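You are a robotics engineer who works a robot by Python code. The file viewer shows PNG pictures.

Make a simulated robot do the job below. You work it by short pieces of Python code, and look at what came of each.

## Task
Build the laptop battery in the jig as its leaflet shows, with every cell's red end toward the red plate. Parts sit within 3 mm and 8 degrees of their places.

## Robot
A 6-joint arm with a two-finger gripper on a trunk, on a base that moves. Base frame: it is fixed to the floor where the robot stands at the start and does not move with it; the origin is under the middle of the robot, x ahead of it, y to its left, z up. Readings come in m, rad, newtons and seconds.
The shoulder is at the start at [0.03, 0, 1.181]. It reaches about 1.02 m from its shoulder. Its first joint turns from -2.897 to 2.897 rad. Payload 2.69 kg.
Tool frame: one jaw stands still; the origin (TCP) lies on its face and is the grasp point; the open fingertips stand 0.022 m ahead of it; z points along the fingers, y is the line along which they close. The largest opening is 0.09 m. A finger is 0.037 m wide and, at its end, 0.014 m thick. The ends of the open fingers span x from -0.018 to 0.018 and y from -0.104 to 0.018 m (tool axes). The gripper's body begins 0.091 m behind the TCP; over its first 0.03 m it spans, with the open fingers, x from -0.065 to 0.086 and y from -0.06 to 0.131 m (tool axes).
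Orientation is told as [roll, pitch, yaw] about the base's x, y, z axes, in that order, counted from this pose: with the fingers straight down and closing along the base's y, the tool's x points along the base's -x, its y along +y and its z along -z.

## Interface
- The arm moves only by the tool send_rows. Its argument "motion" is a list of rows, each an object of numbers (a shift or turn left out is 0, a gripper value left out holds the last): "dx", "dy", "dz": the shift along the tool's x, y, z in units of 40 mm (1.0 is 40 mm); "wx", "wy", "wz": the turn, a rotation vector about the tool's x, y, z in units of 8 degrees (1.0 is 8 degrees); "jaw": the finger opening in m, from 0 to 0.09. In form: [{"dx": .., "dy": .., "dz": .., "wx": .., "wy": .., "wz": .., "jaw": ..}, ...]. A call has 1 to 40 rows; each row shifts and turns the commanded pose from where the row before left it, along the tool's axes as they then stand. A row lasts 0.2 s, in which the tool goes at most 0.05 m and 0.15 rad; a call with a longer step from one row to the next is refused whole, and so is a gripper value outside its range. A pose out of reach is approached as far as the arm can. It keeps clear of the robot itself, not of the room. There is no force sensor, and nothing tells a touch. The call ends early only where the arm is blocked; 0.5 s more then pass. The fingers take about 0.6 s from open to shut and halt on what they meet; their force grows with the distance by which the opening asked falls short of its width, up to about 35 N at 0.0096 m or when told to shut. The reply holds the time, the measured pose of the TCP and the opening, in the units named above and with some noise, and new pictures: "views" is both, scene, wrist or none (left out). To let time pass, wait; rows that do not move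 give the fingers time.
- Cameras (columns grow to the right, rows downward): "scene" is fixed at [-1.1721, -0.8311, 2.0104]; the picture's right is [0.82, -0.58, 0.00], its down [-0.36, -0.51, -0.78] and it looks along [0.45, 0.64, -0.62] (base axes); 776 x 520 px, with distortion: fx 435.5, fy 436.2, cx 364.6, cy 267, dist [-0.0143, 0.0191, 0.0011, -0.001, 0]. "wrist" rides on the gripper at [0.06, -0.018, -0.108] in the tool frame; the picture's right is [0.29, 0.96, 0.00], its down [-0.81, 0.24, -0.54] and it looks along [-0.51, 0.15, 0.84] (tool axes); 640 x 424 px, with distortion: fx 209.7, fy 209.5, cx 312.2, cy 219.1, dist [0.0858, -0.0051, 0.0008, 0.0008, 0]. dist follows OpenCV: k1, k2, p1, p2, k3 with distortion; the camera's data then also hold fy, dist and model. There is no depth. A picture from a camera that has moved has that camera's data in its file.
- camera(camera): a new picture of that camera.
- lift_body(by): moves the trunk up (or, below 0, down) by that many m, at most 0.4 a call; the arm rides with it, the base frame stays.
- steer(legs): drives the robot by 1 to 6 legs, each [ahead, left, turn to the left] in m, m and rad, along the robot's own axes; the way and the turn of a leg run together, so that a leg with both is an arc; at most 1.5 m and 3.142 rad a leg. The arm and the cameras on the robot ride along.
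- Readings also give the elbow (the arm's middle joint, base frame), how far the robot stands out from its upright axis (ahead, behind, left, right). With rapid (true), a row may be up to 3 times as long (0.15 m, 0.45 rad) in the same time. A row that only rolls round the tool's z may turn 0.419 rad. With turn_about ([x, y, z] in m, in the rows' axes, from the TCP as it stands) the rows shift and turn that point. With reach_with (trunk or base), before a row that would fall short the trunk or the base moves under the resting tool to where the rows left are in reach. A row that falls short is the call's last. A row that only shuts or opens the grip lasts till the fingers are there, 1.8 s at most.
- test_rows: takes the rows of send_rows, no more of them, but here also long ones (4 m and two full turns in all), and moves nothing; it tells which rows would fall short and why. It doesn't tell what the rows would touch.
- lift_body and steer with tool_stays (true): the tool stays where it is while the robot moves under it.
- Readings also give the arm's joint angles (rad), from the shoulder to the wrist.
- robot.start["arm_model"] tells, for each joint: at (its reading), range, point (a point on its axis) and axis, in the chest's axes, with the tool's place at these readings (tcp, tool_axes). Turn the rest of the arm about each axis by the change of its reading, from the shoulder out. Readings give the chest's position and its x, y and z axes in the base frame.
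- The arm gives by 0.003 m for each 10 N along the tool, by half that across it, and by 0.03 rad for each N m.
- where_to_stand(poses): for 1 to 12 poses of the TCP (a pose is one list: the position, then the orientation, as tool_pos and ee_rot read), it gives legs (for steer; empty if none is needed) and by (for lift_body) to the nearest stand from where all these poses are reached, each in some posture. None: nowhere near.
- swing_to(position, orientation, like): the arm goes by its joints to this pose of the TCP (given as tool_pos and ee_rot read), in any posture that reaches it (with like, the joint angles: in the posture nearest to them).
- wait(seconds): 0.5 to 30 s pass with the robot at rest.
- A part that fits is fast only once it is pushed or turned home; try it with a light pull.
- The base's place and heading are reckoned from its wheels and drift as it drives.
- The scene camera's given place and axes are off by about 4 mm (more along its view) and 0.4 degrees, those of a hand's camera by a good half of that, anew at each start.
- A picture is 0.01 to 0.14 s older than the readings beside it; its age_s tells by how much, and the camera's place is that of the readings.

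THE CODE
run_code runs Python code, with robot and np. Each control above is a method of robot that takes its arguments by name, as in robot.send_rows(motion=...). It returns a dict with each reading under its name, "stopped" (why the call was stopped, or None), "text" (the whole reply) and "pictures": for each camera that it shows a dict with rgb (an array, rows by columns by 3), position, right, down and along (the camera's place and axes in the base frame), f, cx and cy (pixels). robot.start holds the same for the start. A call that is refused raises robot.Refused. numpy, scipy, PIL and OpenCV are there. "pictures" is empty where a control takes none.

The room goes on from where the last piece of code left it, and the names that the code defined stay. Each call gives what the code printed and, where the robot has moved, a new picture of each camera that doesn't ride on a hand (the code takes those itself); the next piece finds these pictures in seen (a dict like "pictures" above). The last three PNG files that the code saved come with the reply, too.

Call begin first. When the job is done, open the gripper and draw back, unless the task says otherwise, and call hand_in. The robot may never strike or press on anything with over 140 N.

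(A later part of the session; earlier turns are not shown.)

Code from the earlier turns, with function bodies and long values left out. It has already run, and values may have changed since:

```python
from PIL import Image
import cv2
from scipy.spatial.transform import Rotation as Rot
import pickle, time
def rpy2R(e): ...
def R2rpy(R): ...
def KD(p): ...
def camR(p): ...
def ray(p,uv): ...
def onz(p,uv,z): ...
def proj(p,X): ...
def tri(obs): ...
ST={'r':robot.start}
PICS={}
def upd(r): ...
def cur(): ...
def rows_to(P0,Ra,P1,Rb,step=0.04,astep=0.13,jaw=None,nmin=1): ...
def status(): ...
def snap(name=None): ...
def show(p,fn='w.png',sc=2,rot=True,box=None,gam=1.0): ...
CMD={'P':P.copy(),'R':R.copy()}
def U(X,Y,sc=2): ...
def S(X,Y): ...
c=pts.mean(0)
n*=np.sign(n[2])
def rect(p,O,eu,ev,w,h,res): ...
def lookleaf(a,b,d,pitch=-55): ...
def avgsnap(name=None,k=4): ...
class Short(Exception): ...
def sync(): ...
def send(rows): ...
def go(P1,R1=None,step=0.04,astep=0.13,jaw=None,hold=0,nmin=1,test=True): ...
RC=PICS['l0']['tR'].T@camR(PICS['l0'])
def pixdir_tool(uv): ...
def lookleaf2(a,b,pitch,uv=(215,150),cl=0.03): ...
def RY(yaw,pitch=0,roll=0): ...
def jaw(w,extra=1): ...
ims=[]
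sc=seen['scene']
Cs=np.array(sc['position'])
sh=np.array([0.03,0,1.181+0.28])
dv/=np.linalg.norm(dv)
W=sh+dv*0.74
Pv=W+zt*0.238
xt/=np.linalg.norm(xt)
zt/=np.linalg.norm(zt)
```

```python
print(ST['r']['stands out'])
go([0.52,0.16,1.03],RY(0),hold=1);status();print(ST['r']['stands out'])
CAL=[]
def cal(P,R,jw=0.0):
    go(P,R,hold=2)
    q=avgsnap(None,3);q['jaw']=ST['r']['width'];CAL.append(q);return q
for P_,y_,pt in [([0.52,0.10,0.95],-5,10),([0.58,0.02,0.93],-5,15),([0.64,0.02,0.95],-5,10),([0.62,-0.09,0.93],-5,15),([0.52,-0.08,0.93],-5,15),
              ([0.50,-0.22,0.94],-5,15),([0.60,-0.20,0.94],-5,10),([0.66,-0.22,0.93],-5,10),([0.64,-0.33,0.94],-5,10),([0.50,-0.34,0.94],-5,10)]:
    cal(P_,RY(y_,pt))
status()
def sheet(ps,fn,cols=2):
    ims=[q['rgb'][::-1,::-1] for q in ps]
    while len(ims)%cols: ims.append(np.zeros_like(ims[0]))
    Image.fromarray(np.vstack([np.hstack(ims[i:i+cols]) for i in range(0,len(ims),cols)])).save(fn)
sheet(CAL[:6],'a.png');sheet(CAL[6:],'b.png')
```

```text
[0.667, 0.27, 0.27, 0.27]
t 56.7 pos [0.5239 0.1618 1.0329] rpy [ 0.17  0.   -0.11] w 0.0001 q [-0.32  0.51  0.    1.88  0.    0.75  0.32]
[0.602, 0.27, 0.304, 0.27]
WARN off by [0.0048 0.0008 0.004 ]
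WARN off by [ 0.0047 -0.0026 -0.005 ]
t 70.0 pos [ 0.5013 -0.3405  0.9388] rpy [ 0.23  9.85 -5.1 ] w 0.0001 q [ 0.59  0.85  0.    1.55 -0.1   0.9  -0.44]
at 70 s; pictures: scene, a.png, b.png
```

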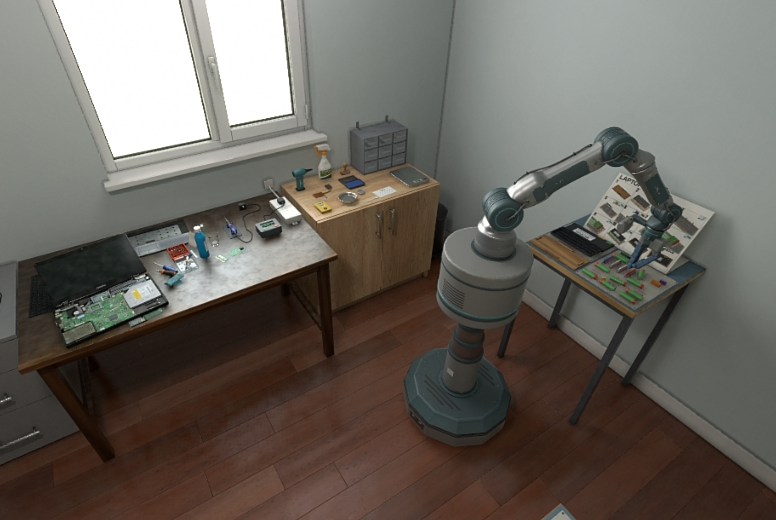

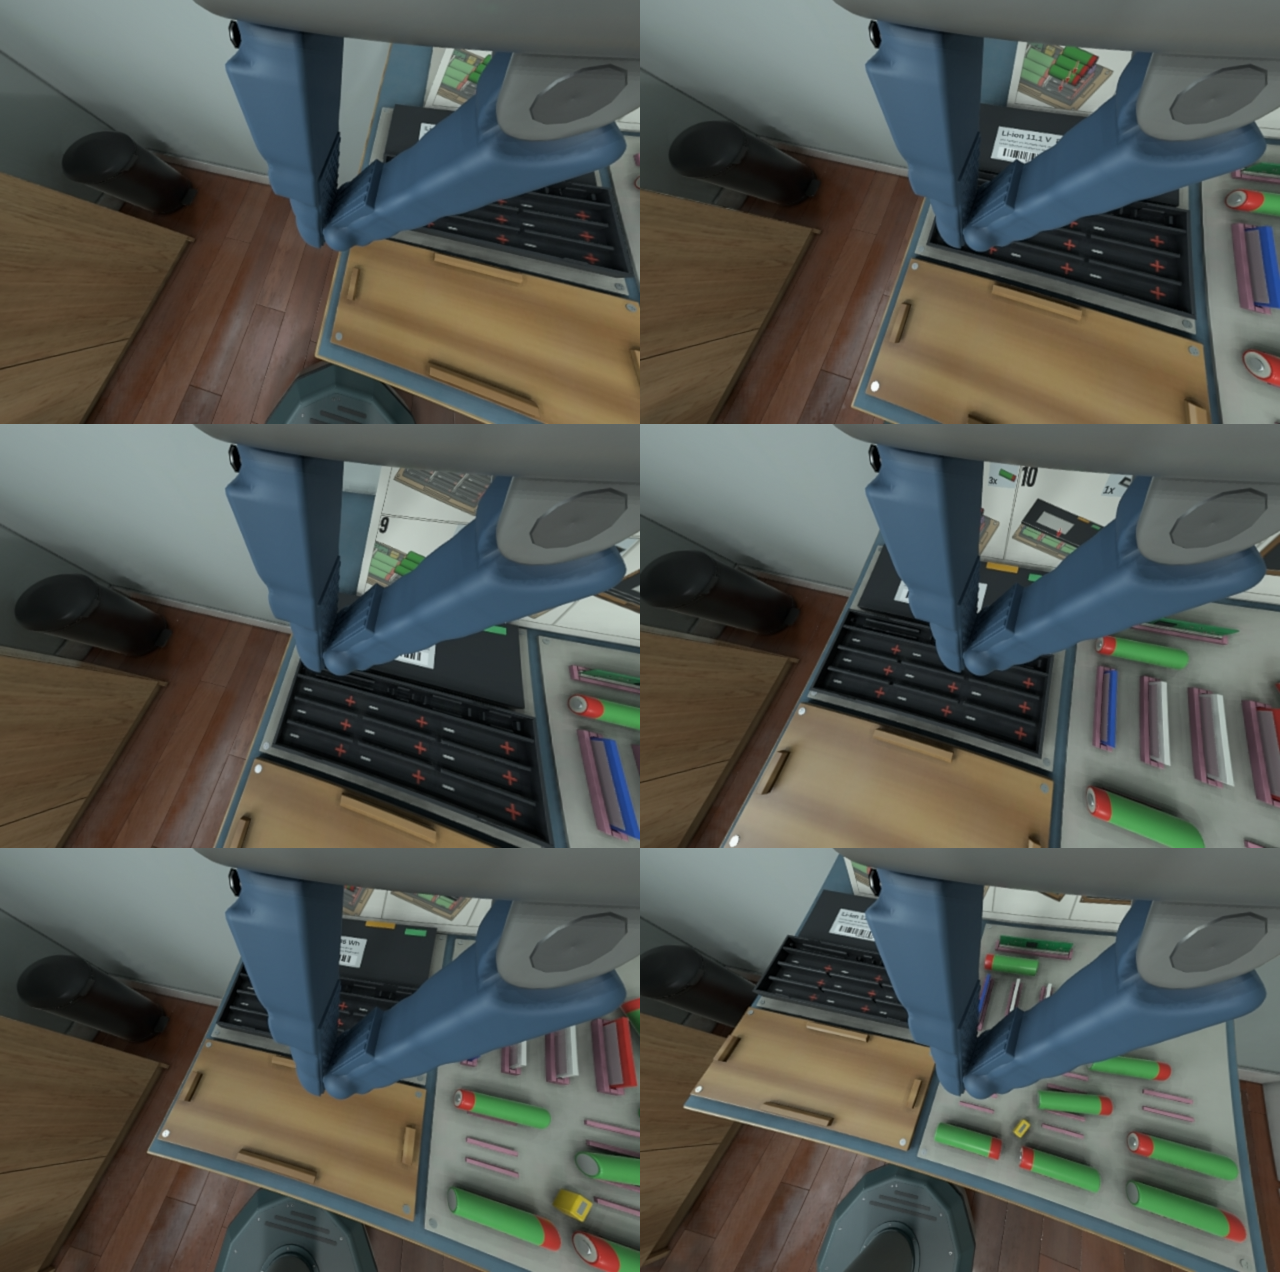

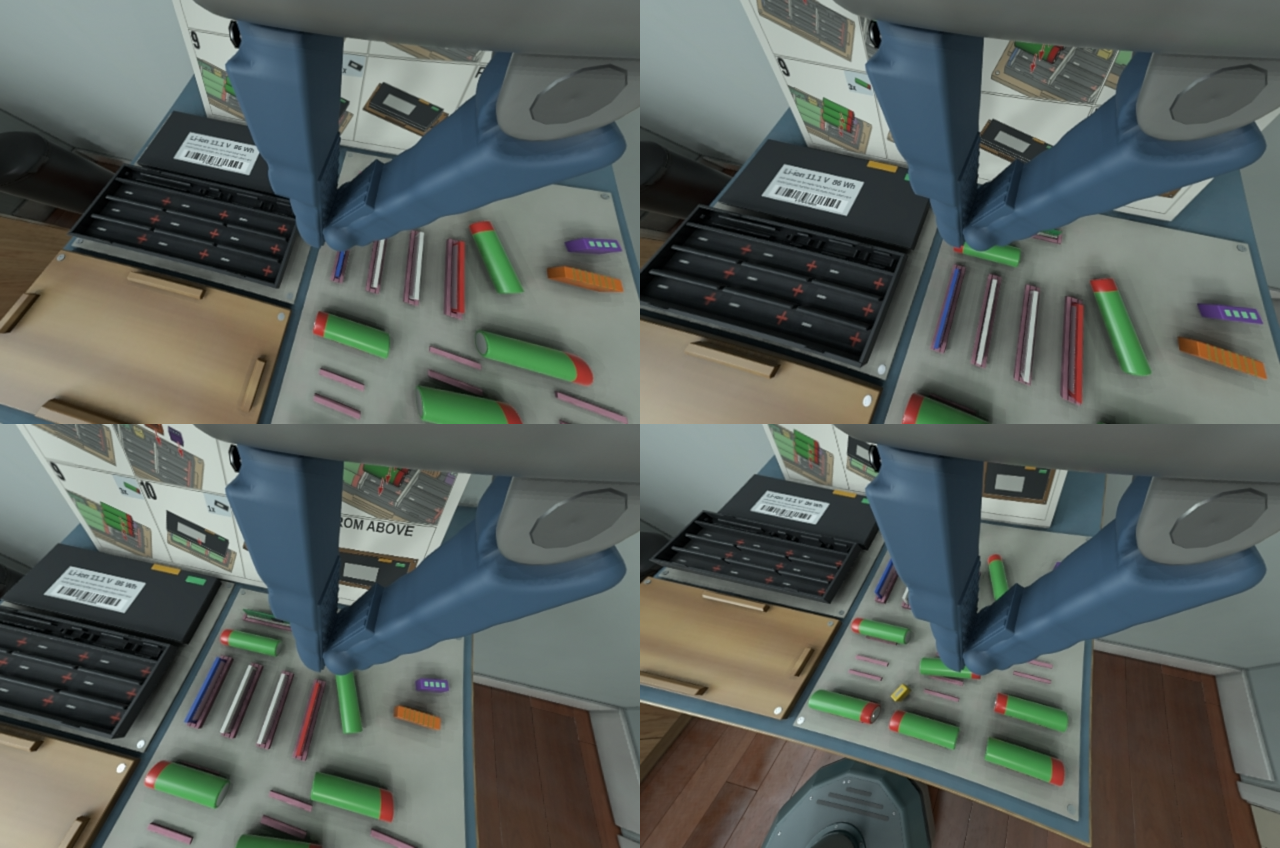

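```python
allp=list(PICS.values())+CAL
CAM=np.mean([q['tR'].T@(q['position']-q['tp']) for q in allp],0)
RC=Rot.from_matrix([q['tR'].T@camR(q) for q in allp]).mean().as_matrix();print(CAM,RC)
def camtool(q):
    R=Rot.from_matrix(camR(q)).as_matrix()@RC.T
    return q['position']-R@CAM,R
T=[([0.52,0.10,0.95],-5,10),([0.58,0.02,0.93],-5,15),([0.64,0.02,0.95],-5,10),([0.62,-0.09,0.93],-5,15),([0.52,-0.08,0.93],-5,15),
              ([0.50,-0.22,0.94],-5,15),([0.60,-0.20,0.94],-5,10),([0.66,-0.22,0.93],-5,10),([0.64,-0.33,0.94],-5,10),([0.50,-0.34,0.94],-5,10)]
for (P_,y_,pt),q in zip(T,CAL):
    Pc,Rc=camtool(q)
    print(((q['tp']-P_)*1e3).round(1),((Pc-P_)*1e3).round(1),np.degrees(R2rpy(Rc)-R2rpy(RY(y_,pt))).round(2))
def err():
    q=snap();Pc,Rc=camtool(q)
    return ((q['tp']-CMD['P'])*1e3).round(1),((Pc-CMD['P'])*1e3).round(2),np.degrees(Rot.from_matrix(Rc@CMD['R'].T).as_rotvec()).round(2)
print('small moves')
for d in [[0,0,0],[0,0,0],[1,0,0],[1,0,0],[1,0,0],[-1,0,0],[-1,0,0],[-1,0,0],[0,1,0],[0,1,0],[0,-1,0],[0,-1,0],[0,0,1],[0,0,1],[0,0,-1],[0,0,-1]]:
    go(CMD['P']+np.array(d)*1e-3,hold=1,test=False);print(d,*err())
```

```text
[ 0.0601 -0.0187 -0.1086] [[ 0.2879 -0.8084 -0.5134]
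 [ 0.9576  0.2432  0.1542]
 [ 0.0002 -0.536   0.8442]]
[4.8 0.8 4. ] [4.8 2.4 2.2] [ 0.03 -0.03 -0.19]
[ 3.1  0.  -2.6] [ 2.7 -1.3 -1.1] [ 0.23  0.13 -0.03]
[ 3.2  1.9 -0.1] [3.  0.7 0.2] [ 0.04  0.24 -0.09]
[ 0.   3.2 -0.5] [1.1 2.9 0.3] [ 0.46 -0.14  0.05]
[0.4 0.5 1.6] [-0.4  0.9 -0. ] [ 0.39 -0.11  0.03]
[-1.2  0.6 -0.6] [-0.9 -0.2 -0.7] [ 0.18  0.07 -0.12]
[-0.5  1.1 -3.9] [ 0.   2.  -2.6] [ 0.23 -0.03 -0.08]
[ 1.5 -0.6 -0.8] [ 0.7 -1.1 -1.7] [ 0.26  0.02 -0.1 ]
[ 4.7 -2.6 -5. ] [ 4.1 -0.5 -4.2] [ 0.33 -0.06  0.03]
[ 1.3 -0.5 -1.2] [ 1.2 -2.6  0.1] [ 0.16 -0.13 -0.1 ]
small moves
[0, 0, 0] [ 1.  -0.6 -0.9] [ 0.99 -2.55  0.42] [ 0.15 -0.07 -0.13]
[0, 0, 0] [ 1.  -0.5 -0.9] [ 0.97 -2.54  0.42] [ 0.16 -0.06 -0.13]
[1, 0, 0] [ 1.1 -0.6 -0.3] [ 0.75 -0.54 -0.41] [ 0.15 -0.16 -0.11]
[1, 0, 0] [ 1.6 -0.2 -0.2] [ 0.41 -1.25 -0.51] [ 0.23  0.01 -0.08]
[1, 0, 0] [ 0.8 -0.6 -1.3] [ 1.08  0.59 -1.75] [ 0.2   0.04 -0.22]
[-1, 0, 0] [ 0.4  0.  -0.5] [1.03 0.83 0.6 ] [ 0.19 -0.02  0.  ]
[-1, 0, 0] [-0.1  0.6 -1.9] [ 1.2   1.95 -0.58] [ 0.11 -0.08 -0.16]
[-1, 0, 0] [ 0.2  0.6 -1.5] [ 0.09  0.2  -1.38] [ 0.27 -0.03 -0.11]
[0, 1, 0] [ 0.3  0.9 -1.2] [ 0.4   1.61 -0.98] [ 0.26  0.11 -0.09]
[0, 1, 0] [-0.6 -0.7 -0.6] [-1.63 -0.17 -0.91] [ 0.2  -0.01 -0.15]
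[0, -1, 0] [-1.   0.5 -0.6] [-0.78 -0.69 -0.74] [ 0.21 -0.1  -0.08]
[0, -1, 0] [-0.8 -1.5 -1.5] [ 0.55 -1.01 -2.01] [ 0.17 -0.15 -0.14]
[0, 0, 1] [-1.1  0.6 -1. ] [ 0.51 -0.28 -0.09] [ 0.16 -0.05 -0.06]
[0, 0, 1] [-0.5  1.9 -1.5] [-1.23  1.26 -1.32] [ 0.24 -0.12 -0.1 ]
[0, 0, -1] [-1.   0.1 -1.3] [-0.19  0.93 -1.77] [ 0.16 -0.08 -0.18]
[0, 0, -1] [-0.5  2.3 -1.6] [ 0.38  2.07 -0.87] [ 0.13 -0.08 -0.05]
at 79 s; pictures: scene
```

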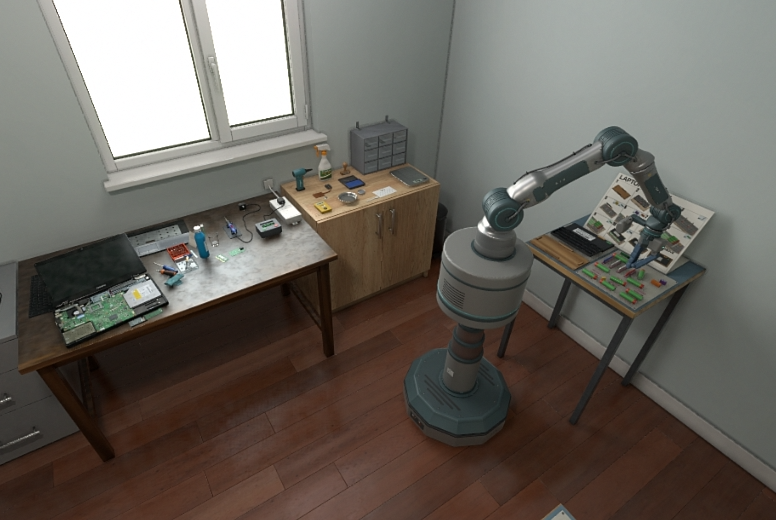

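```python
n0=len(CAL)
go([0.50,-0.33,0.98],RY(-5))
for P_,y_,pt in [([0.48,-0.33,0.94],-95,0),([0.60,-0.33,0.94],-95,0),([0.58,-0.20,0.93],-95,0),([0.47,-0.17,0.93],-95,0),([0.48,-0.06,0.92],-95,0),([0.60,-0.07,0.92],-95,0),([0.59,0.04,0.92],-95,0),([0.47,0.03,0.92],-95,0)]:
    cal(P_,RY(y_,pt))
status()
go([0.50,0.0,0.98],RY(-5))
for P_,y_,pt in [([0.50,0.03,0.92],85,0),([0.62,0.03,0.92],85,0),([0.63,-0.07,0.92],85,0),([0.51,-0.08,0.92],85,0),([0.50,-0.24,0.93],85,0),([0.63,-0.24,0.93],85,0),([0.63,-0.36,0.93],85,0),([0.50,-0.37,0.93],85,0)]:
    cal(P_,RY(y_,pt))
status()
sheet(CAL[n0:n0+8],'a.png',3);sheet(CAL[n0+8:],'b.png',3)
```

```text
t 93.3 pos [0.4714 0.0324 0.923 ] rpy [  0.     0.17 -95.17] w 0.0001 q [-0.07  0.61  0.    2.15  0.01  0.38  1.72]
t 109.8 pos [ 0.5017 -0.3691  0.9282] rpy [-0.06 -0.29 84.8 ] w 0.0001 q [ 0.67  0.82  0.    1.62  0.01  0.69 -2.15]
at 110 s; pictures: scene, a.png, b.png
```

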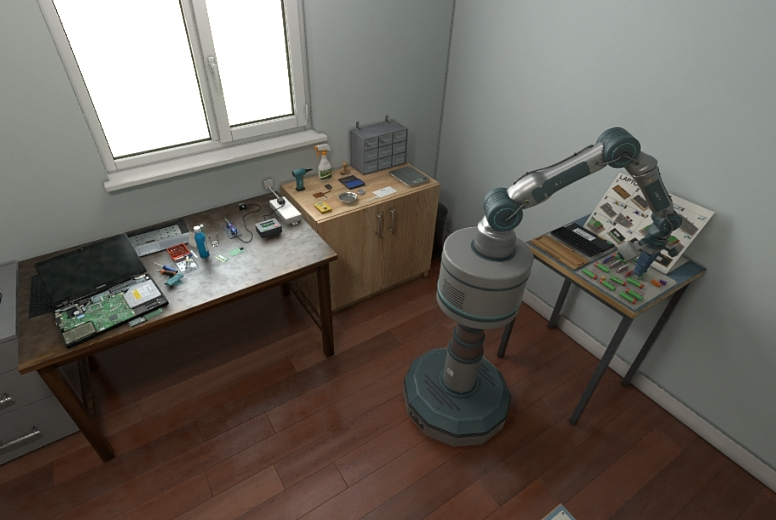

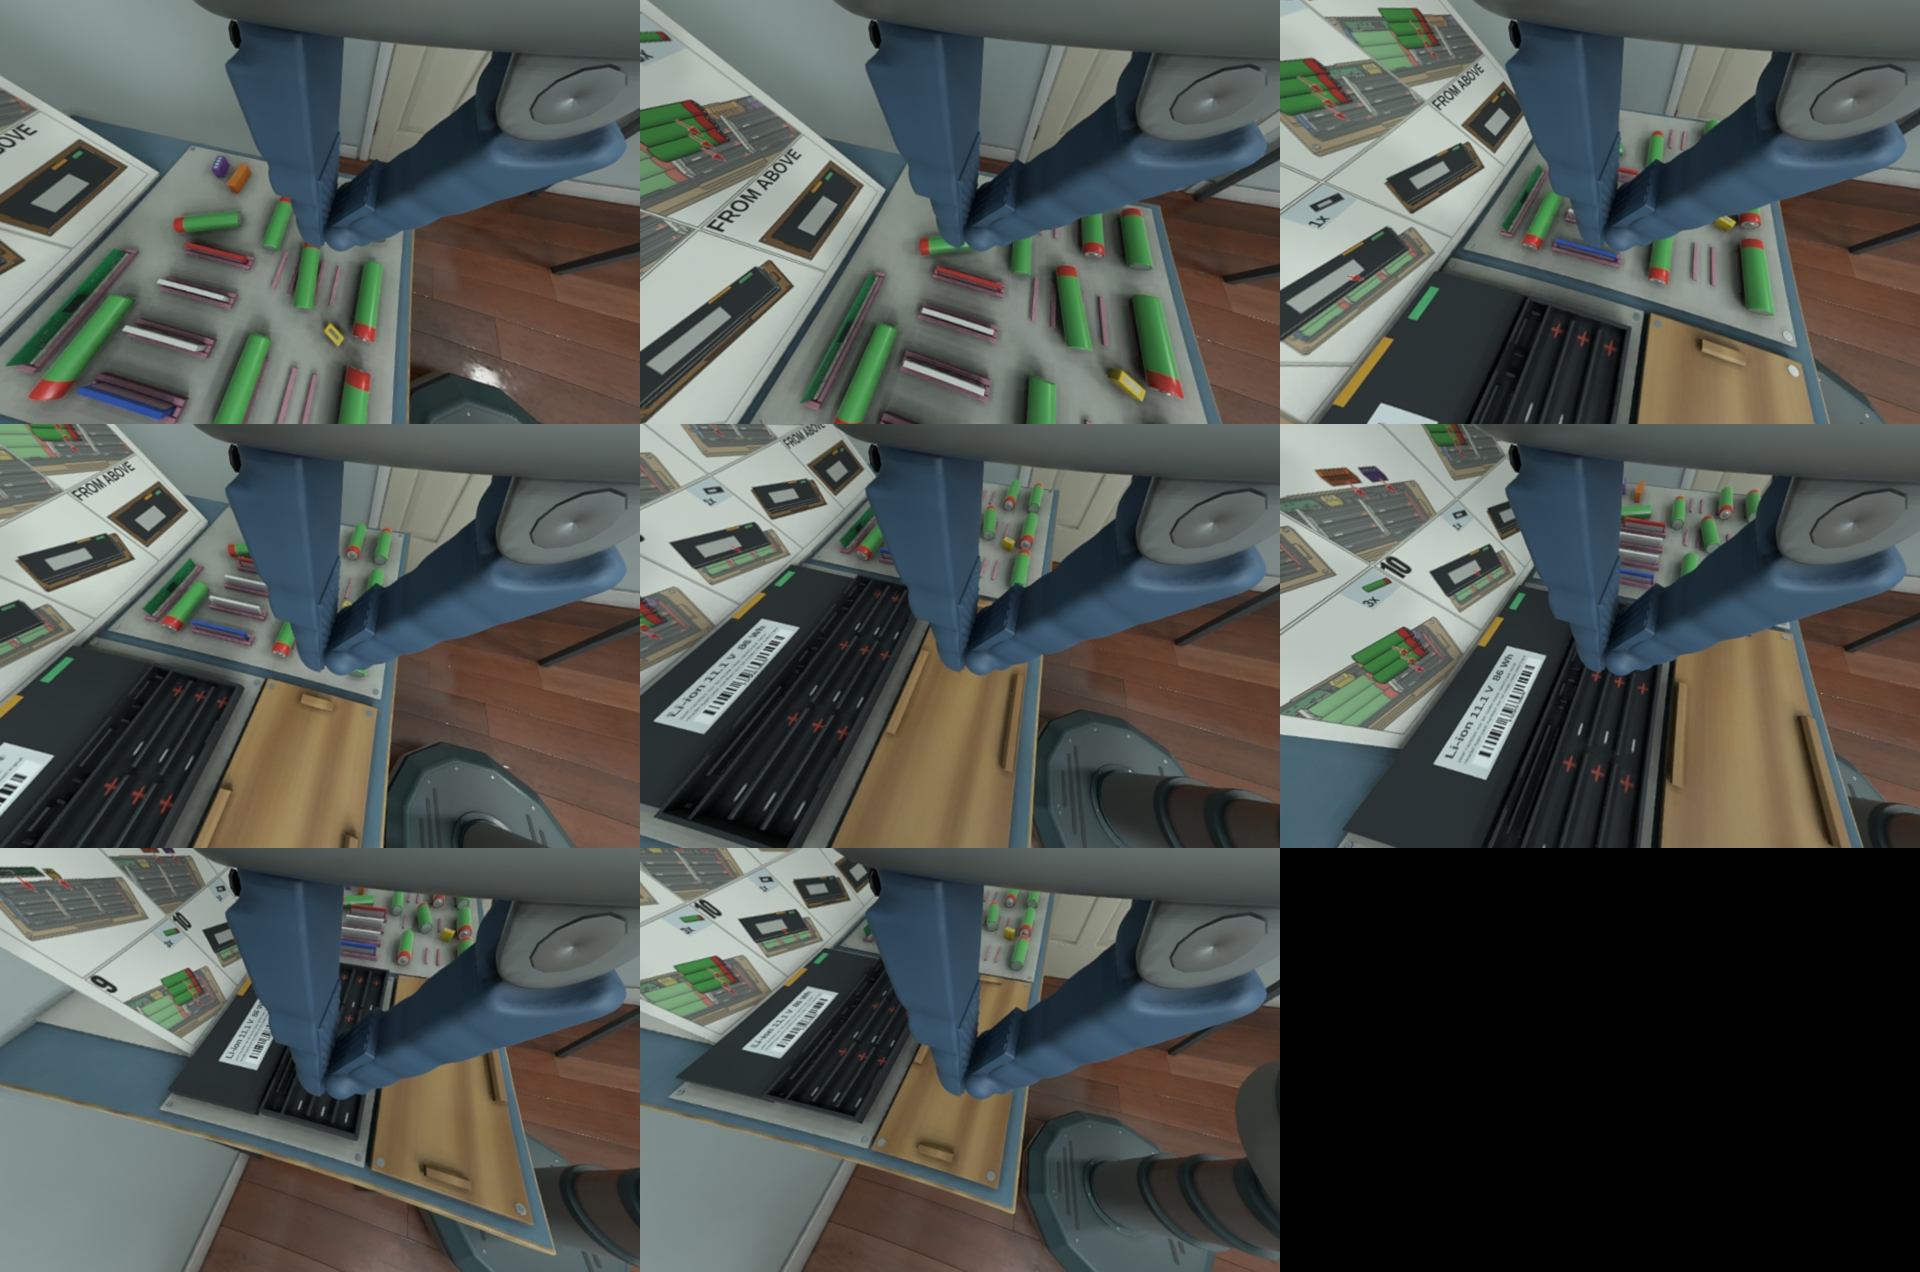

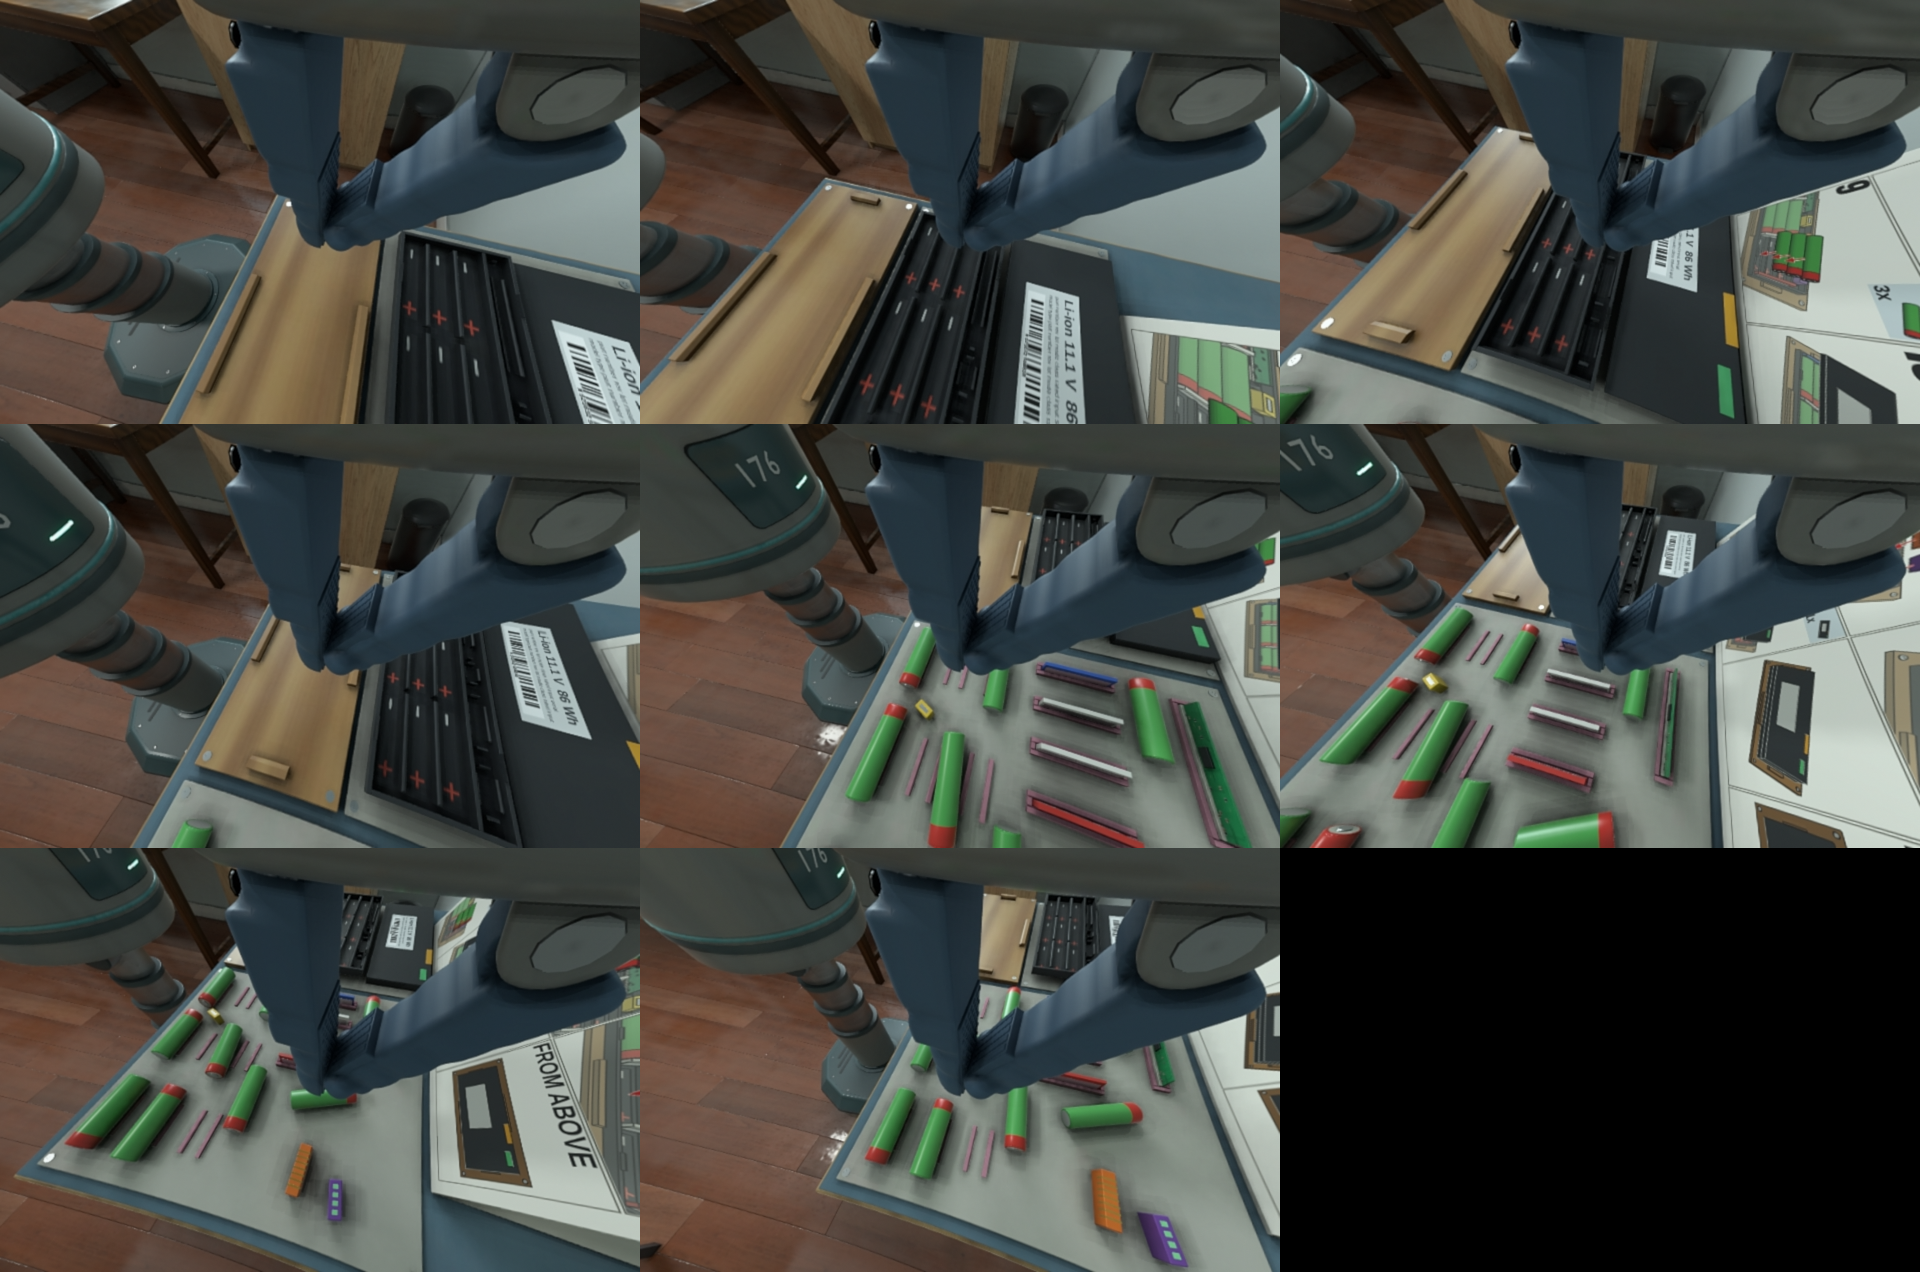

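```python
import os;print(os.cpu_count())
pickle.dump((CAL,PICS),open('cal.pkl','wb'))
Kw,Dw=KD(CAL[0])
def projc(c):
    x=c[...,0]/c[...,2];y=c[...,1]/c[...,2];r2=x*x+y*y;D=Dw
    k=1+D[0]*r2+D[1]*r2*r2
    return np.stack([Kw[0,0]*(x*k+2*D[2]*x*y+D[3]*(r2+2*x*x))+Kw[0,2],Kw[1,1]*(y*k+D[2]*(r2+2*y*y)+2*D[3]*x*y)+Kw[1,2]],-1)
def setpose(q,C,R):
    q['position']=np.array(C);q['right'],q['down'],q['along']=np.array(R).T.copy()
def prep(q):
    if 'C0' not in q:
        q['C0']=np.array(q['position']);q['R0']=Rot.from_matrix(camR(q)).as_matrix()
        setpose(q,q['C0'],q['R0'])
    q['im']=np.sqrt(q['rgb'].astype(np.float32)+4)
    return q
def polymask(polys):
    m=np.zeros((424,640),np.uint8)
    for pl in polys: cv2.fillPoly(m,[np.array(pl,np.int32)],1)
    return m[::-1,::-1].copy()
FIX=[[(190,0),(640,0),(640,58),(500,54),(343,39),(240,24),(205,12)],[(226,18),(346,35),(342,135),(341,190),(326,248),(305,246),(291,204),(271,196),(266,165),(224,65)],[(490,50),(640,50),(640,118),(560,142),(505,142),(488,100)]]
MOV0=[(325,215),(340,187),(380,159),(388,170),(470,124),(487,85),(492,50),(640,50),(640,115),(622,125),(628,150),(612,171),(440,220),(350,254),(328,251)]
M0=cv2.dilate(polymask(FIX+[MOV0]),np.ones((15,15),np.uint8))
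for q in CAL: prep(q);q['mask']=M0
def pj(q,X): return projc((np.asarray(X)-q['position'])@camR(q))
HP=5
def basis(nv):
    a=np.cross(nv,[0.3,0.9,0.1]);a/=np.linalg.norm(a);return a,np.cross(nv,a)
def match(L,X,q,sr):
    # L: landmark dict with ref view, ref uv, normal
    r=L['ref'];e1,e2=L['e']
    P3=np.array([X,X+e1*1e-3,X+e2*1e-3])
    cq=(P3-q['position'])@camR(q)
    if cq[0,2]<0.03 or abs(cq[0,0]/cq[0,2])>1.6 or abs(cq[0,1]/cq[0,2])>1.1: return None
    uq=projc(cq);u,v=int(round(uq[0,0])),int(round(uq[0,1]));m=HP+sr
    if u<m or v<m or u>=640-m or v>=424-m or q['mask'][v,u]: return None
    ur=pj(r,P3)
    A=(ur[1:]-ur[0]).T@np.linalg.inv((uq[1:]-uq[0]).T)
    if np.linalg.det(A)<0: return None
    sv=np.linalg.svd(A,compute_uv=False)
    if sv[0]>2.0 or sv[1]<0.5: return None
    M=np.c_[A,L['uv']-A@[HP,HP]]
    T=cv2.warpAffine(r['im'],M,(2*HP+1,2*HP+1),flags=cv2.INTER_CUBIC|cv2.WARP_INVERSE_MAP,borderMode=cv2.BORDER_REPLICATE)
    cc=cv2.matchTemplate(q['im'][v-m:v+m+1,u-m:u+m+1],T,cv2.TM_CCOEFF_NORMED)
    j,i=np.unravel_index(cc.argmax(),cc.shape)
    if i in(0,2*sr) or j in(0,2*sr): return cc[j,i]-0.1,None,None
    z=cc[j-1:j+2,i-1:i+2].astype(float)
    g=np.array([z[1,2]-z[1,0],z[2,1]-z[0,1]])/2
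    hxy=(z[2,2]+z[0,0]-z[0,2]-z[2,0])/4
    H=-np.array([[z[1,2]+z[1,0]-2*z[1,1],hxy],[hxy,z[2,1]+z[0,1]-2*z[1,1]]])
    ev=np.linalg.eigvalsh(H)
    if ev[0]<0.004: return cc[j,i],None,None
    d=np.linalg.solve(H,g)
    if np.abs(d).max()>1.2: return cc[j,i],None,None
    return cc[j,i],np.array([u+i-sr,v+j-sr])+d,H/ev[1]
LN=n.copy();LC=c.copy()
def intable(X): return 0.37<X[0]<0.80 and -0.49<X[1]<0.13
def newlms(r,views,LM,nmax=160):
    g=cv2.cvtColor(r['im'],cv2.COLOR_RGB2GRAY)
    sc_=sum(cv2.cornerMinEigenVal(np.ascontiguousarray(r['im'][...,k]),5,3) for k in range(3))
    ok=(r['mask']==0);ok[:10]=ok[-10:]=False;ok[:,:10]=ok[:,-10:]=False
    mx=(sc_==cv2.dilate(sc_,np.ones((9,9))))&ok&(sc_>0.004)
    vs,us=np.nonzero(mx);o=np.argsort(-sc_[vs,us])[:nmax]
    out=[]
    for u,v in zip(us[o],vs[o]):
        d=ray(r,(u,v))[0];C=r['position']
        cands=[]
        tl=((LC-C)@LN)/(d@LN);Xl=C+tl*d
        Xt=C+d*(0.83-C[2])/d[2]
        if tl>0 and Xl[2]>0.835 and Xl[2]<1.09 and -0.41<Xl[1]<0.01:
            nv=LN;kind='leaf';cands=[C+d*((LC+LN*o_-C)@LN)/(d@LN) for o_ in np.arange(-0.008,0.0081,0.004)]
        elif d[2]<0 and intable(Xt):
            nv=np.array([0,0,1.]);kind='tab';cands=[C+d*(z-C[2])/d[2] for z in np.arange(0.82,0.853,0.004)]
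        elif d[2]<-0.3:
            X=C+d*(0-C[2])/d[2]
            if np.hypot(X[0],X[1])<0.33 or X[0]>0.9: continue
            nv=np.array([0,0,1.]);kind='floor';cands=[X]
        else: continue
        L=dict(ref=r,uv=np.array([u,v],float),e=basis(nv),kind=kind)
        best=[]
        for X in cands:
            ms=[match(L,X,q,3) for q in views if q is not r]
            best.append(sum(max(0,m[0]-0.75) for m in ms if m is not None))
        if max(best)<0.35: continue
        b=np.array(best);w=np.maximum(b-0.9*b.max(),0);L['X']=(w@np.array(cands))/w.sum()
        out.append(L)
    return out
t0=time.time();LM=[]
for r_ in CAL[:6]: LM+=newlms(r_,CAL,LM)
print(len(LM),time.time()-t0,{k:sum(L['kind']==k for L in LM) for k in('tab','leaf','floor')})
```

```text
2
483 131.47697925567627 {'tab': 369, 'leaf': 51, 'floor': 63}
at 110 s; pictures: none, as the robot has not moved
```

```python
cv2.setNumThreads(1)
t0=time.time()
for k in [7,8,9,10,11,14,16,18,20,22,24]: LM+=newlms(CAL[k],CAL,LM,70)
print(len(LM),time.time()-t0,{k:sum(L['kind']==k for L in LM) for k in('tab','leaf','floor')})
```

```text
778 79.01417064666748 {'tab': 556, 'leaf': 152, 'floor': 70}
at 110 s; pictures: none, as the robot has not moved
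```

```python
import scipy.sparse as sp, scipy.sparse.linalg as spl
def skew(v): 
    z=np.zeros(len(v));return np.stack([np.stack([z,-v[:,2],v[:,1]],1),np.stack([v[:,2],z,-v[:,0]],1),np.stack([-v[:,1],v[:,0],z],1)],1)
def jproj(c):
    J=np.zeros((len(c),2,3))
    for k in range(3):
        e=np.zeros(3);e[k]=1e-6;J[:,:,k]=(projc(c+e)-projc(c-e))/2e-6
    return J
def sqrtH(H):
    w,V=np.linalg.eigh(H);return (V*np.sqrt(np.maximum(w,0)))@V.T
def observe(LM,views,sr,thr=0.8):
    O=[]
    for li,L in enumerate(LM):
        o=[]
        for vi,q in enumerate(views):
            if q is L['ref']: o.append((li,vi,L['uv'],np.eye(2)));continue
            m=match(L,L['X'],q,sr)
            if m is not None and m[1] is not None and m[0]>thr: o.append((li,vi,m[1],sqrtH(m[2])))
        if len(o)>=3: O+=o
    return O
HE=np.zeros(6) # camera-frame shift (3) and turn (3) of the true camera against the reported one
def prior(q,HE_=None):
    h=HE if HE_ is None else HE_
    return q['C0']+q['R0']@h[:3],q['R0']@Rot.from_rotvec(h[3:]).as_matrix()
def BA(LM,views,O,iters=8,sig=0.35,sp_=0.0009,sr_=0.0018):
    global HE
    li=np.array([o[0] for o in O]);vi=np.array([o[1] for o in O]);uv=np.array([o[2] for o in O]);W=np.array([o[3] for o in O])
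    X=np.array([L['X'] for L in LM]);X0=X.copy();nv=len(views);nl=len(LM)
    C=np.array([q['position'] for q in views]);R=np.array([camR(q) for q in views])
    for it in range(iters):
        cc=np.einsum('ni,nij->nj',X[li]-C[vi],R[vi]);J=W@jproj(cc);r=np.einsum('nij,nj->ni',W,projc(cc)-uv)
        e=np.linalg.norm(r,axis=1);s_=sig*(3 if it<2 else 1);w=1/np.sqrt(1+(e/(1.5*s_))**2)/s_
        JX=J@R[vi].transpose(0,2,1)*w[:,None,None];JR=J@skew(cc)*w[:,None,None]
        Jb=np.concatenate([-JX,JR,JX],2)
        cols=np.concatenate([vi[:,None]*6+np.arange(6),6*nv+6+li[:,None]*3+np.arange(3)],1)
        rows=np.arange(len(O)*2).reshape(-1,2)
        A=sp.csr_matrix((Jb.ravel(),(np.repeat(rows[:,:,None],9,2).ravel(),np.repeat(cols[:,None,:],2,1).ravel())),shape=(2*len(O),6*nv+6+3*nl))
        b=(r*w[:,None]).ravel()
        Pm=sp.lil_matrix((6*nv+6,A.shape[1]));pb=np.zeros(6*nv+6)
        for k,q in enumerate(views):
            Cp,Rp=prior(q)
            Pm[6*k:6*k+3,6*k:6*k+3]=np.eye(3)/sp_;Pm[6*k:6*k+3,6*nv:6*nv+3]=-q['R0']/sp_;pb[6*k:6*k+3]=(C[k]-Cp)/sp_
            Pm[6*k+3:6*k+6,6*k+3:6*k+6]=np.eye(3)/sr_;Pm[6*k+3:6*k+6,6*nv+3:6*nv+6]=-np.eye(3)/sr_;pb[6*k+3:6*k+6]=Rot.from_matrix(Rp.T@R[k]).as_rotvec()/sr_
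        hs=np.array([.0025]*3+[.005]*3);Pm[6*nv:,6*nv:6*nv+6]=np.diag(1/hs);pb[6*nv:]=HE/hs
        N=A.T@A+Pm.tocsr().T@Pm.tocsr()+sp.diags(np.r_[np.zeros(6*nv+6),np.full(3*nl,1/0.02**2)])
        g=A.T@b+Pm.tocsr().T@pb;g[6*nv+6:]+=(X-X0).ravel()/0.02**2
        d=-spl.spsolve(N.tocsc(),g)
        dv=d[:6*nv].reshape(-1,6);C+=dv[:,:3];R=R@Rot.from_rotvec(dv[:,3:]).as_matrix();HE=HE+d[6*nv:6*nv+6];X+=d[6*nv+6:].reshape(-1,3)
    for k,q in enumerate(views): setpose(q,C[k],R[k])
    for k,L in enumerate(LM):
        L['X']=X[k];m=li==k;L['n']=int((e[m]<0.7).sum());L['nall']=int(m.sum())
    print('obs',len(O),'median',np.median(e),'inl',(e<0.7).mean(),'HE',HE[:3]*1e3,np.degrees(HE[3:]))
    return e
t0=time.time()
O=observe(LM,CAL,4);print(time.time()-t0);e=BA(LM,CAL,O)
O=observe(LM,CAL,2);e=BA(LM,CAL,O);print(time.time()-t0)
for k,q in enumerate(CAL):
    Cp,Rp=prior(q);Pc,Rc=q['position'],camR(q)
    print(k,sum(o[1]==k for o in O),((Pc-Cp)*1e3).round(1),np.degrees(Rot.from_matrix(Rc@Rp.T).as_rotvec()).round(2))
```

```text
17.72860312461853
obs 3787 median 0.11224950046360078 inl 0.9292315817269606 HE [ 2.1846 -0.8108 -0.3296] [0.1524 0.0997 0.1539]
obs 4791 median 0.10248663523690495 inl 0.9724483406386976 HE [ 2.3599 -0.9038 -0.3771] [0.1811 0.1482 0.1284]
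35.97369647026062
0 197 [-0.5 -0.8  0.5] [0.12 0.02 0.06]
1 311 [ 0.1  1.7 -1.1] [-0.    0.08 -0.03]
2 333 [ 0.3  1.4 -0.3] [-0.03 -0.12 -0.03]
3 381 [-0.6  0.3 -0.9] [-0.02 -0.01 -0.04]
4 202 [1.  0.3 1.3] [-0.   -0.04 -0.03]
5 163 [ 0.1 -0.   0.1] [0.05 0.12 0.07]
6 409 [ 0.7 -0.4 -0.5] [-0.05  0.   -0.01]
7 400 [ 0.5 -0.7  0.9] [-0.05  0.05  0.01]
8 340 [ 0.2 -1.3  0.4] [-0.12  0.02 -0.1 ]
9 209 [ 0.4  1.8 -1.5] [-0.02 -0.   -0.02]
10 43 [-0.5 -0.5  0.2] [-0.08 -0.01 -0.02]
11 42 [ 0.6 -0.8  0.2] [0.01 0.06 0.  ]
12 131 [-0.5  1.2  0.1] [-0.1  -0.14  0.02]
13 167 [-1.7  0.6  0.7] [ 0.   -0.06  0.02]
14 203 [-0.1 -0.1 -0. ] [ 0.1  -0.    0.01]
15 199 [ 0.1  0.3 -0. ] [-0.04  0.01 -0.08]
16 184 [0.4 0.5 0.4] [ 0.05 -0.   -0.04]
17 228 [-0.2 -1.2 -0.3] [-0.03 -0.03 -0.  ]
18 104 [ 1.3 -0.6  0.5] [0.08 0.07 0.04]
19 106 [ 0.2 -0.4  0. ] [ 0.01 -0.09 -0.06]
20 148 [-0.  -0.2  0.3] [-0.09 -0.11 -0.  ]
21 152 [-0.2  0.9 -0. ] [0.04 0.06 0.12]
22 37 [0.1 0.2 0.1] [0.03 0.03 0.02]
23 64 [ 0.2 -0.8 -0.3] [ 0.06 -0.09  0.09]
24 33 [-1.1 -0.9 -1. ] [-0.05  0.06  0.03]
25 5 [-0.3 -0.8 -0.2] [-0.07  0.02 -0.03]
at 110 s; pictures: none, as the robot has not moved
```

```python
LM=[L for L in LM if L['n']>=3 and L['n']>=0.7*L['nall']];print(len(LM))
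Xs=np.array([L['X'] for L in LM if L['kind']=='tab' and L['n']>=6]);print(np.histogram(Xs[:,2],np.arange(0.818,0.86,0.001)))
TY=np.radians(-5.0);TO=np.array([0.5,0,0.])
def TRm(): return Rot.from_euler('z',TY).as_matrix()
def T2W(a): return TO+np.asarray(a,float)*1e-3@TRm().T   # table frame in mm
def W2T(X): return (np.asarray(X)-TO)@TRm()*1e3
def ortho1(q,x0,x1,y0,y1,z,res):
    xs=x1-(np.arange(int((x1-x0)/res))+.5)*res;ys=y1-(np.arange(int((y1-y0)/res))+.5)*res
    Xg,Yg=np.meshgrid(xs,ys,indexing='ij');X=T2W(np.stack([Xg,Yg,np.full_like(Xg,z)],-1))
    cc=(X-q['position'])@camR(q);uv=projc(cc).astype(np.float32)
    bad=(cc[...,2]<0.02)|(np.abs(cc[...,0]/cc[...,2])>1.6)|(np.abs(cc[...,1]/cc[...,2])>1.1);uv[bad]=-10
    im=cv2.remap(q['rgb'].astype(np.float32),uv[...,0],uv[...,1],cv2.INTER_CUBIC)
    ok=cv2.remap((1-q.get('mask',np.zeros((424,640)))).astype(np.float32),uv[...,0],uv[...,1],cv2.INTER_LINEAR)>0.99
    d=X-q['position'];cosv=-d[...,2]/np.linalg.norm(d,axis=-1)
    return im,ok,cosv,cc[...,2]
from PIL import ImageDraw
def grid(im,x1,y1,res,stepmm=10,gam=1.0,lines=False):
    im=Image.fromarray((255*(np.clip(im,0,255)/255)**gam).astype(np.uint8));d=ImageDraw.Draw(im);W_,H_=im.size
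    for x in np.arange(np.floor(x1/stepmm)*stepmm,x1-H_*res,-stepmm):
        v=(x1-x)/res;d.line([(0,v),(W_ if lines else 8,v)],fill=(255,255,0));d.text((10,v-5),'%g'%x,fill=(255,255,0))
    for y in np.arange(np.floor(y1/stepmm)*stepmm,y1-W_*res,-stepmm):
        u=(y1-y)/res;d.line([(u,0),(u,H_ if lines else 8)],fill=(255,255,0));d.text((u-8,10),'%g'%y,fill=(255,255,0))
    return im
def mosaic(views,x0,x1,y0,y1,z,res,pw=30):
    S_=0;Wt=1e-12
    for q in views:
        im,ok,cosv,dep=ortho1(q,x0,x1,y0,y1,z,res)
        w=ok*np.clip(cosv,0,1)**pw/np.maximum(dep,0.05)**2
        S_=S_+im*w[...,None];Wt=Wt+w
    return S_/Wt[...,None]
grid(mosaic(CAL,-90,270,-470,130,826,0.4),270,130,0.4,20,0.8).save('m.png')
```

```text
683
(array([  0,   0,   0,   3,   8,   4,   0,   0,   1,   9,   8,   2,   1,   1,   8,   4, 236,  11,   0,   0,   1,   1,   1,   6,   2,  18,  21,   0,
         0,   0,   0,   0,   0,   0,   0,   0,   0,   0,   0,   0,   0,   0]), array([0.818, 0.819, 0.82 , 0.821, 0.822, 0.823, 0.824, 0.825, 0.826, 0.827, 0.828, 0.829, 0.83 , 0.831, 0.832, 0.833, 0.834, 0.835, 0.836, 0.837,
       0.838, 0.839, 0.84 , 0.841, 0.842, 0.843, 0.844, 0.845, 0.846, 0.847, 0.848, 0.849, 0.85 , 0.851, 0.852, 0.853, 0.854, 0.855, 0.856, 0.857,
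       0.858, 0.859, 0.86 ]))
code25:11: RuntimeWarning: overflow encountered in cast
  cc=(X-q['position'])@camR(q);uv=projc(cc).astype(np.float32)
at 110 s; pictures: m.png
```

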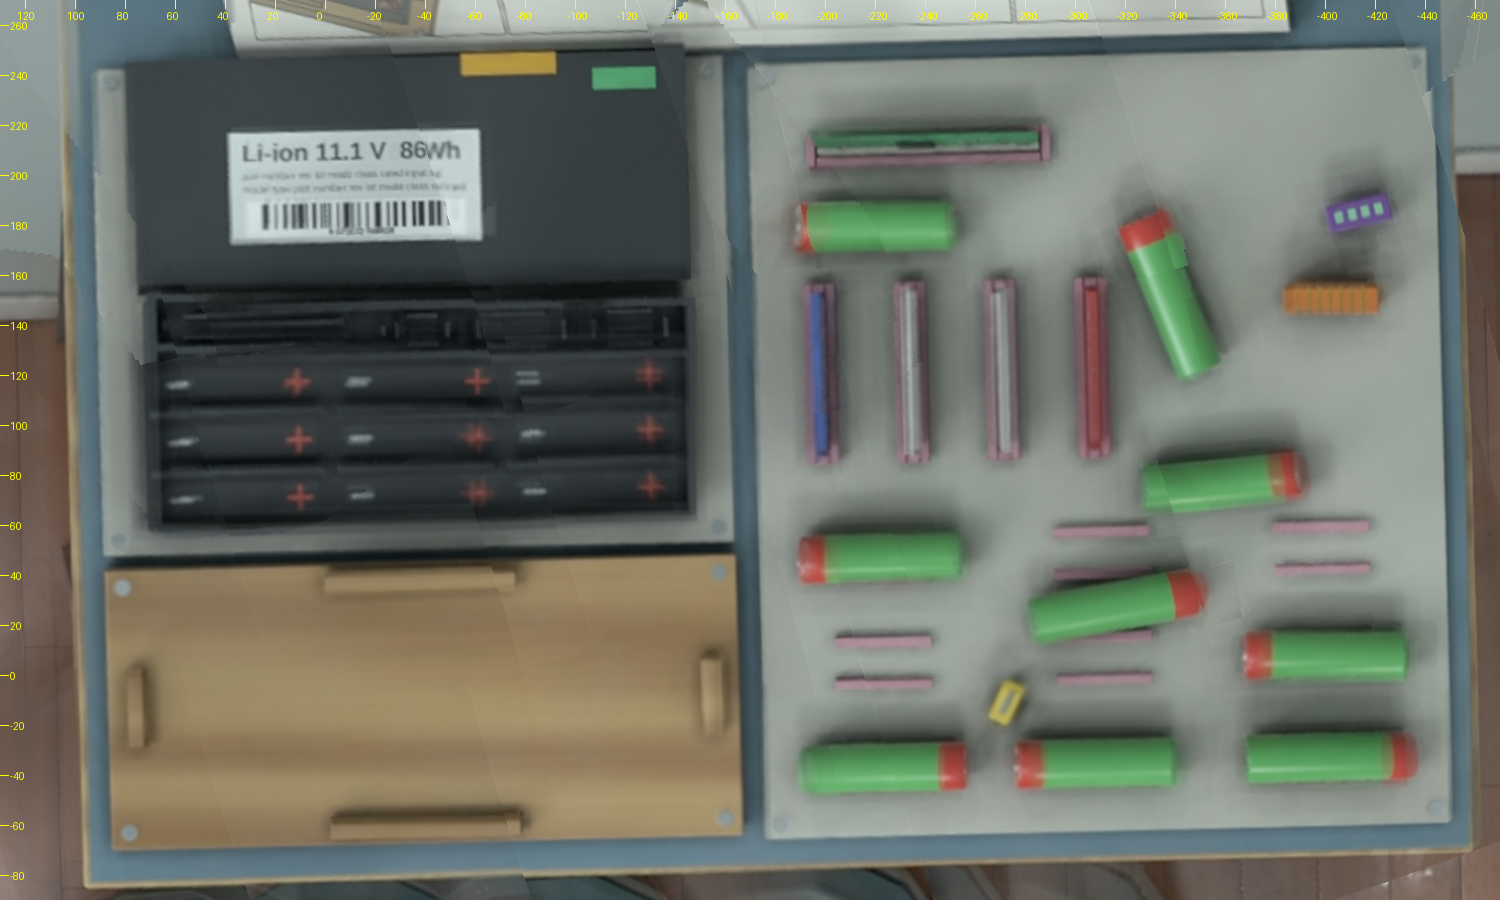

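```python
import warnings;warnings.filterwarnings('ignore')
TY=np.radians(-3.55)
MF=cv2.dilate(polymask(FIX),np.ones((11,11),np.uint8))
RCt=RC@Rot.from_rotvec(HE[3:]).as_matrix();CAMt=CAM+RC@HE[:3];print(CAMt)
def toolof(q):
    R=camR(q)@RCt.T;return q['position']-R@CAMt,R
def loc(q,verbose=False,lms=None,srs=(4,2)):
    prep(q)
    if 'mask' not in q: q['mask']=M0 if q.get('jaw',1)<0.002 else MF
    Cp,Rp=prior(q)
    # average with the tool reading
    Ct=q['tp']+q['tR']@CAMt;Cp=(Cp+Ct)/2
    Rp=Rot.from_matrix([Rp,q['tR']@RCt]).mean().as_matrix()
    setpose(q,Cp,Rp);C,R=Cp.copy(),Rp.copy()
    lms=LM if lms is None else lms
    Xa=np.array([L['X'] for L in lms]);cc=(Xa-C)@R;uv=projc(cc)
    vis=(cc[:,2]>0.03)&(np.abs(cc[:,0]/cc[:,2])<1.6)&(np.abs(cc[:,1]/cc[:,2])<1.1)&(uv[:,0]>8)&(uv[:,0]<631)&(uv[:,1]>8)&(uv[:,1]<415)
    idx=[i for i in np.nonzero(vis)[0] if not q['mask'][int(uv[i,1]),int(uv[i,0])]]
    for sr in srs:
        ms=[(i,match(lms[i],lms[i]['X'],q,sr)) for i in idx]
        idx=[i for i,m in ms if m is not None and m[0]>0.7]
        ms=[(i,m) for i,m in ms if m is not None and m[1] is not None and m[0]>0.82]
        if len(ms)<3: q['cov']=np.diag([.0007**2]*3+[.0014**2]*3);q['nin']=0;break
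        X=Xa[[i for i,m in ms]];u=np.array([m[1] for i,m in ms]);W=np.array([sqrtH(m[2]) for i,m in ms])
        for it in range(8):
            cc=(X-C)@R;J=W@jproj(cc);r=np.einsum('nij,nj->ni',W,projc(cc)-u);e=np.linalg.norm(r,axis=1)
            s_=0.3*(4 if it<2 else 2 if it<4 else 1);w=1/(1+(e/(2*s_))**2)/s_
            A=(np.concatenate([-J@R.T,J@skew(cc)],2)*w[:,None,None]).reshape(-1,6);b=(r*w[:,None]).ravel()
            pw=1/np.array([.0007]*3+[.0014]*3)**2
            N=A.T@A+np.diag(pw);d=-np.linalg.solve(N,A.T@b+pw*np.r_[C-Cp,Rot.from_matrix(Rp.T@R).as_rotvec()])
            C=C+d[:3];R=R@Rot.from_rotvec(d[3:]).as_matrix()
        setpose(q,C,R);q['cov']=np.linalg.inv(N);q['nin']=int((e<0.6).sum())
    q['P'],q['R']=toolof(q)
    J=np.c_[np.eye(3),-camR(q)@skew((camR(q).T@(q['P']-q['position']))[None])[0]]
    q['sd']=np.sqrt(np.diag(J@q['cov']@J.T))*1e3
    if verbose: print('inl',q['nin'],'T',W2T(q['P']).round(2),'rpyT',np.degrees(R2rpy(TRm().T@q['R'])).round(2),'sd',q['sd'].round(2),'vs reading',((q['P']-q['tp'])*1e3).round(1),'vs cmd',((q['P']-CMD['P'])@TRm()*1e3).round(1),'w',q.get('jaw'))
    return q
def look(name=None,k=2,verbose=True):
    q=avgsnap(name,k);q['jaw']=ST['r']['width'];return loc(q,verbose)
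def RT(yaw,pitch=0,roll=0): return TRm()@RY(yaw,pitch,roll)
def goT(a,R=None,**kw): return go(T2W(a),R,**kw)
go([0.5,-0.2,0.99],RY(-5));goT([0,20,930],RT(-90));goT([5,10,880],RT(-90),hold=2)
JP={}
for w in [0.0,0.01,0.02,0.04,0.06,0.09]:
    jaw(w,2);JP[w]=look()
ims=[JP[w]['rgb'][::-1,::-1][100:330,260:620] for w in JP]
def sv(a,fn,sc=1,gam=1):
    a=(255*(np.clip(a,0,255)/255.)**gam).astype(np.uint8)
    Image.fromarray(a).resize((int(a.shape[1]*sc),int(a.shape[0]*sc)),Image.BICUBIC).save(fn)
sv(np.vstack([np.hstack(ims[i:i+2]) for i in(0,2,4)]),'j.png',2.5,0.7)
```

```text
[ 0.0617 -0.0167 -0.1084]
inl 150 T [  8.58  11.08 879.25] rpyT [ -0.09   0.44 -90.32] sd [0.09 0.09 0.18] vs reading [-0.3  0.6 -0.8] vs cmd [ 3.6  1.1 -0.8] w 0.0001
inl 154 T [  8.15  10.82 878.99] rpyT [ -0.14   0.44 -90.32] sd [0.09 0.08 0.18] vs reading [-0.2  0.6 -0.8] vs cmd [ 3.2  0.8 -1. ] w 0.0104
inl 153 T [  8.28  11.46 879.79] rpyT [ -0.19   0.44 -90.32] sd [0.09 0.08 0.18] vs reading [-0.2  0.5 -0.8] vs cmd [ 3.3  1.5 -0.2] w 0.02
inl 152 T [  8.5   11.33 879.21] rpyT [  0.21   0.18 -90.3 ] sd [0.1  0.09 0.22] vs reading [-0.2  0.5 -1. ] vs cmd [ 3.5  1.3 -0.8] w 0.04
inl 148 T [  8.06  11.16 879.03] rpyT [  0.13   0.17 -90.31] sd [0.09 0.09 0.21] vs reading [-0.3  0.5 -0.9] vs cmd [ 3.1  1.2 -1. ] w 0.0599
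inl 149 T [  8.68  11.03 879.66] rpyT [  0.07   0.16 -90.31] sd [0.09 0.09 0.22] vs reading [-0.3  0.6 -0.8] vs cmd [ 3.7  1.  -0.3] w 0.0897
at 123 s; pictures: scene, j.png
```

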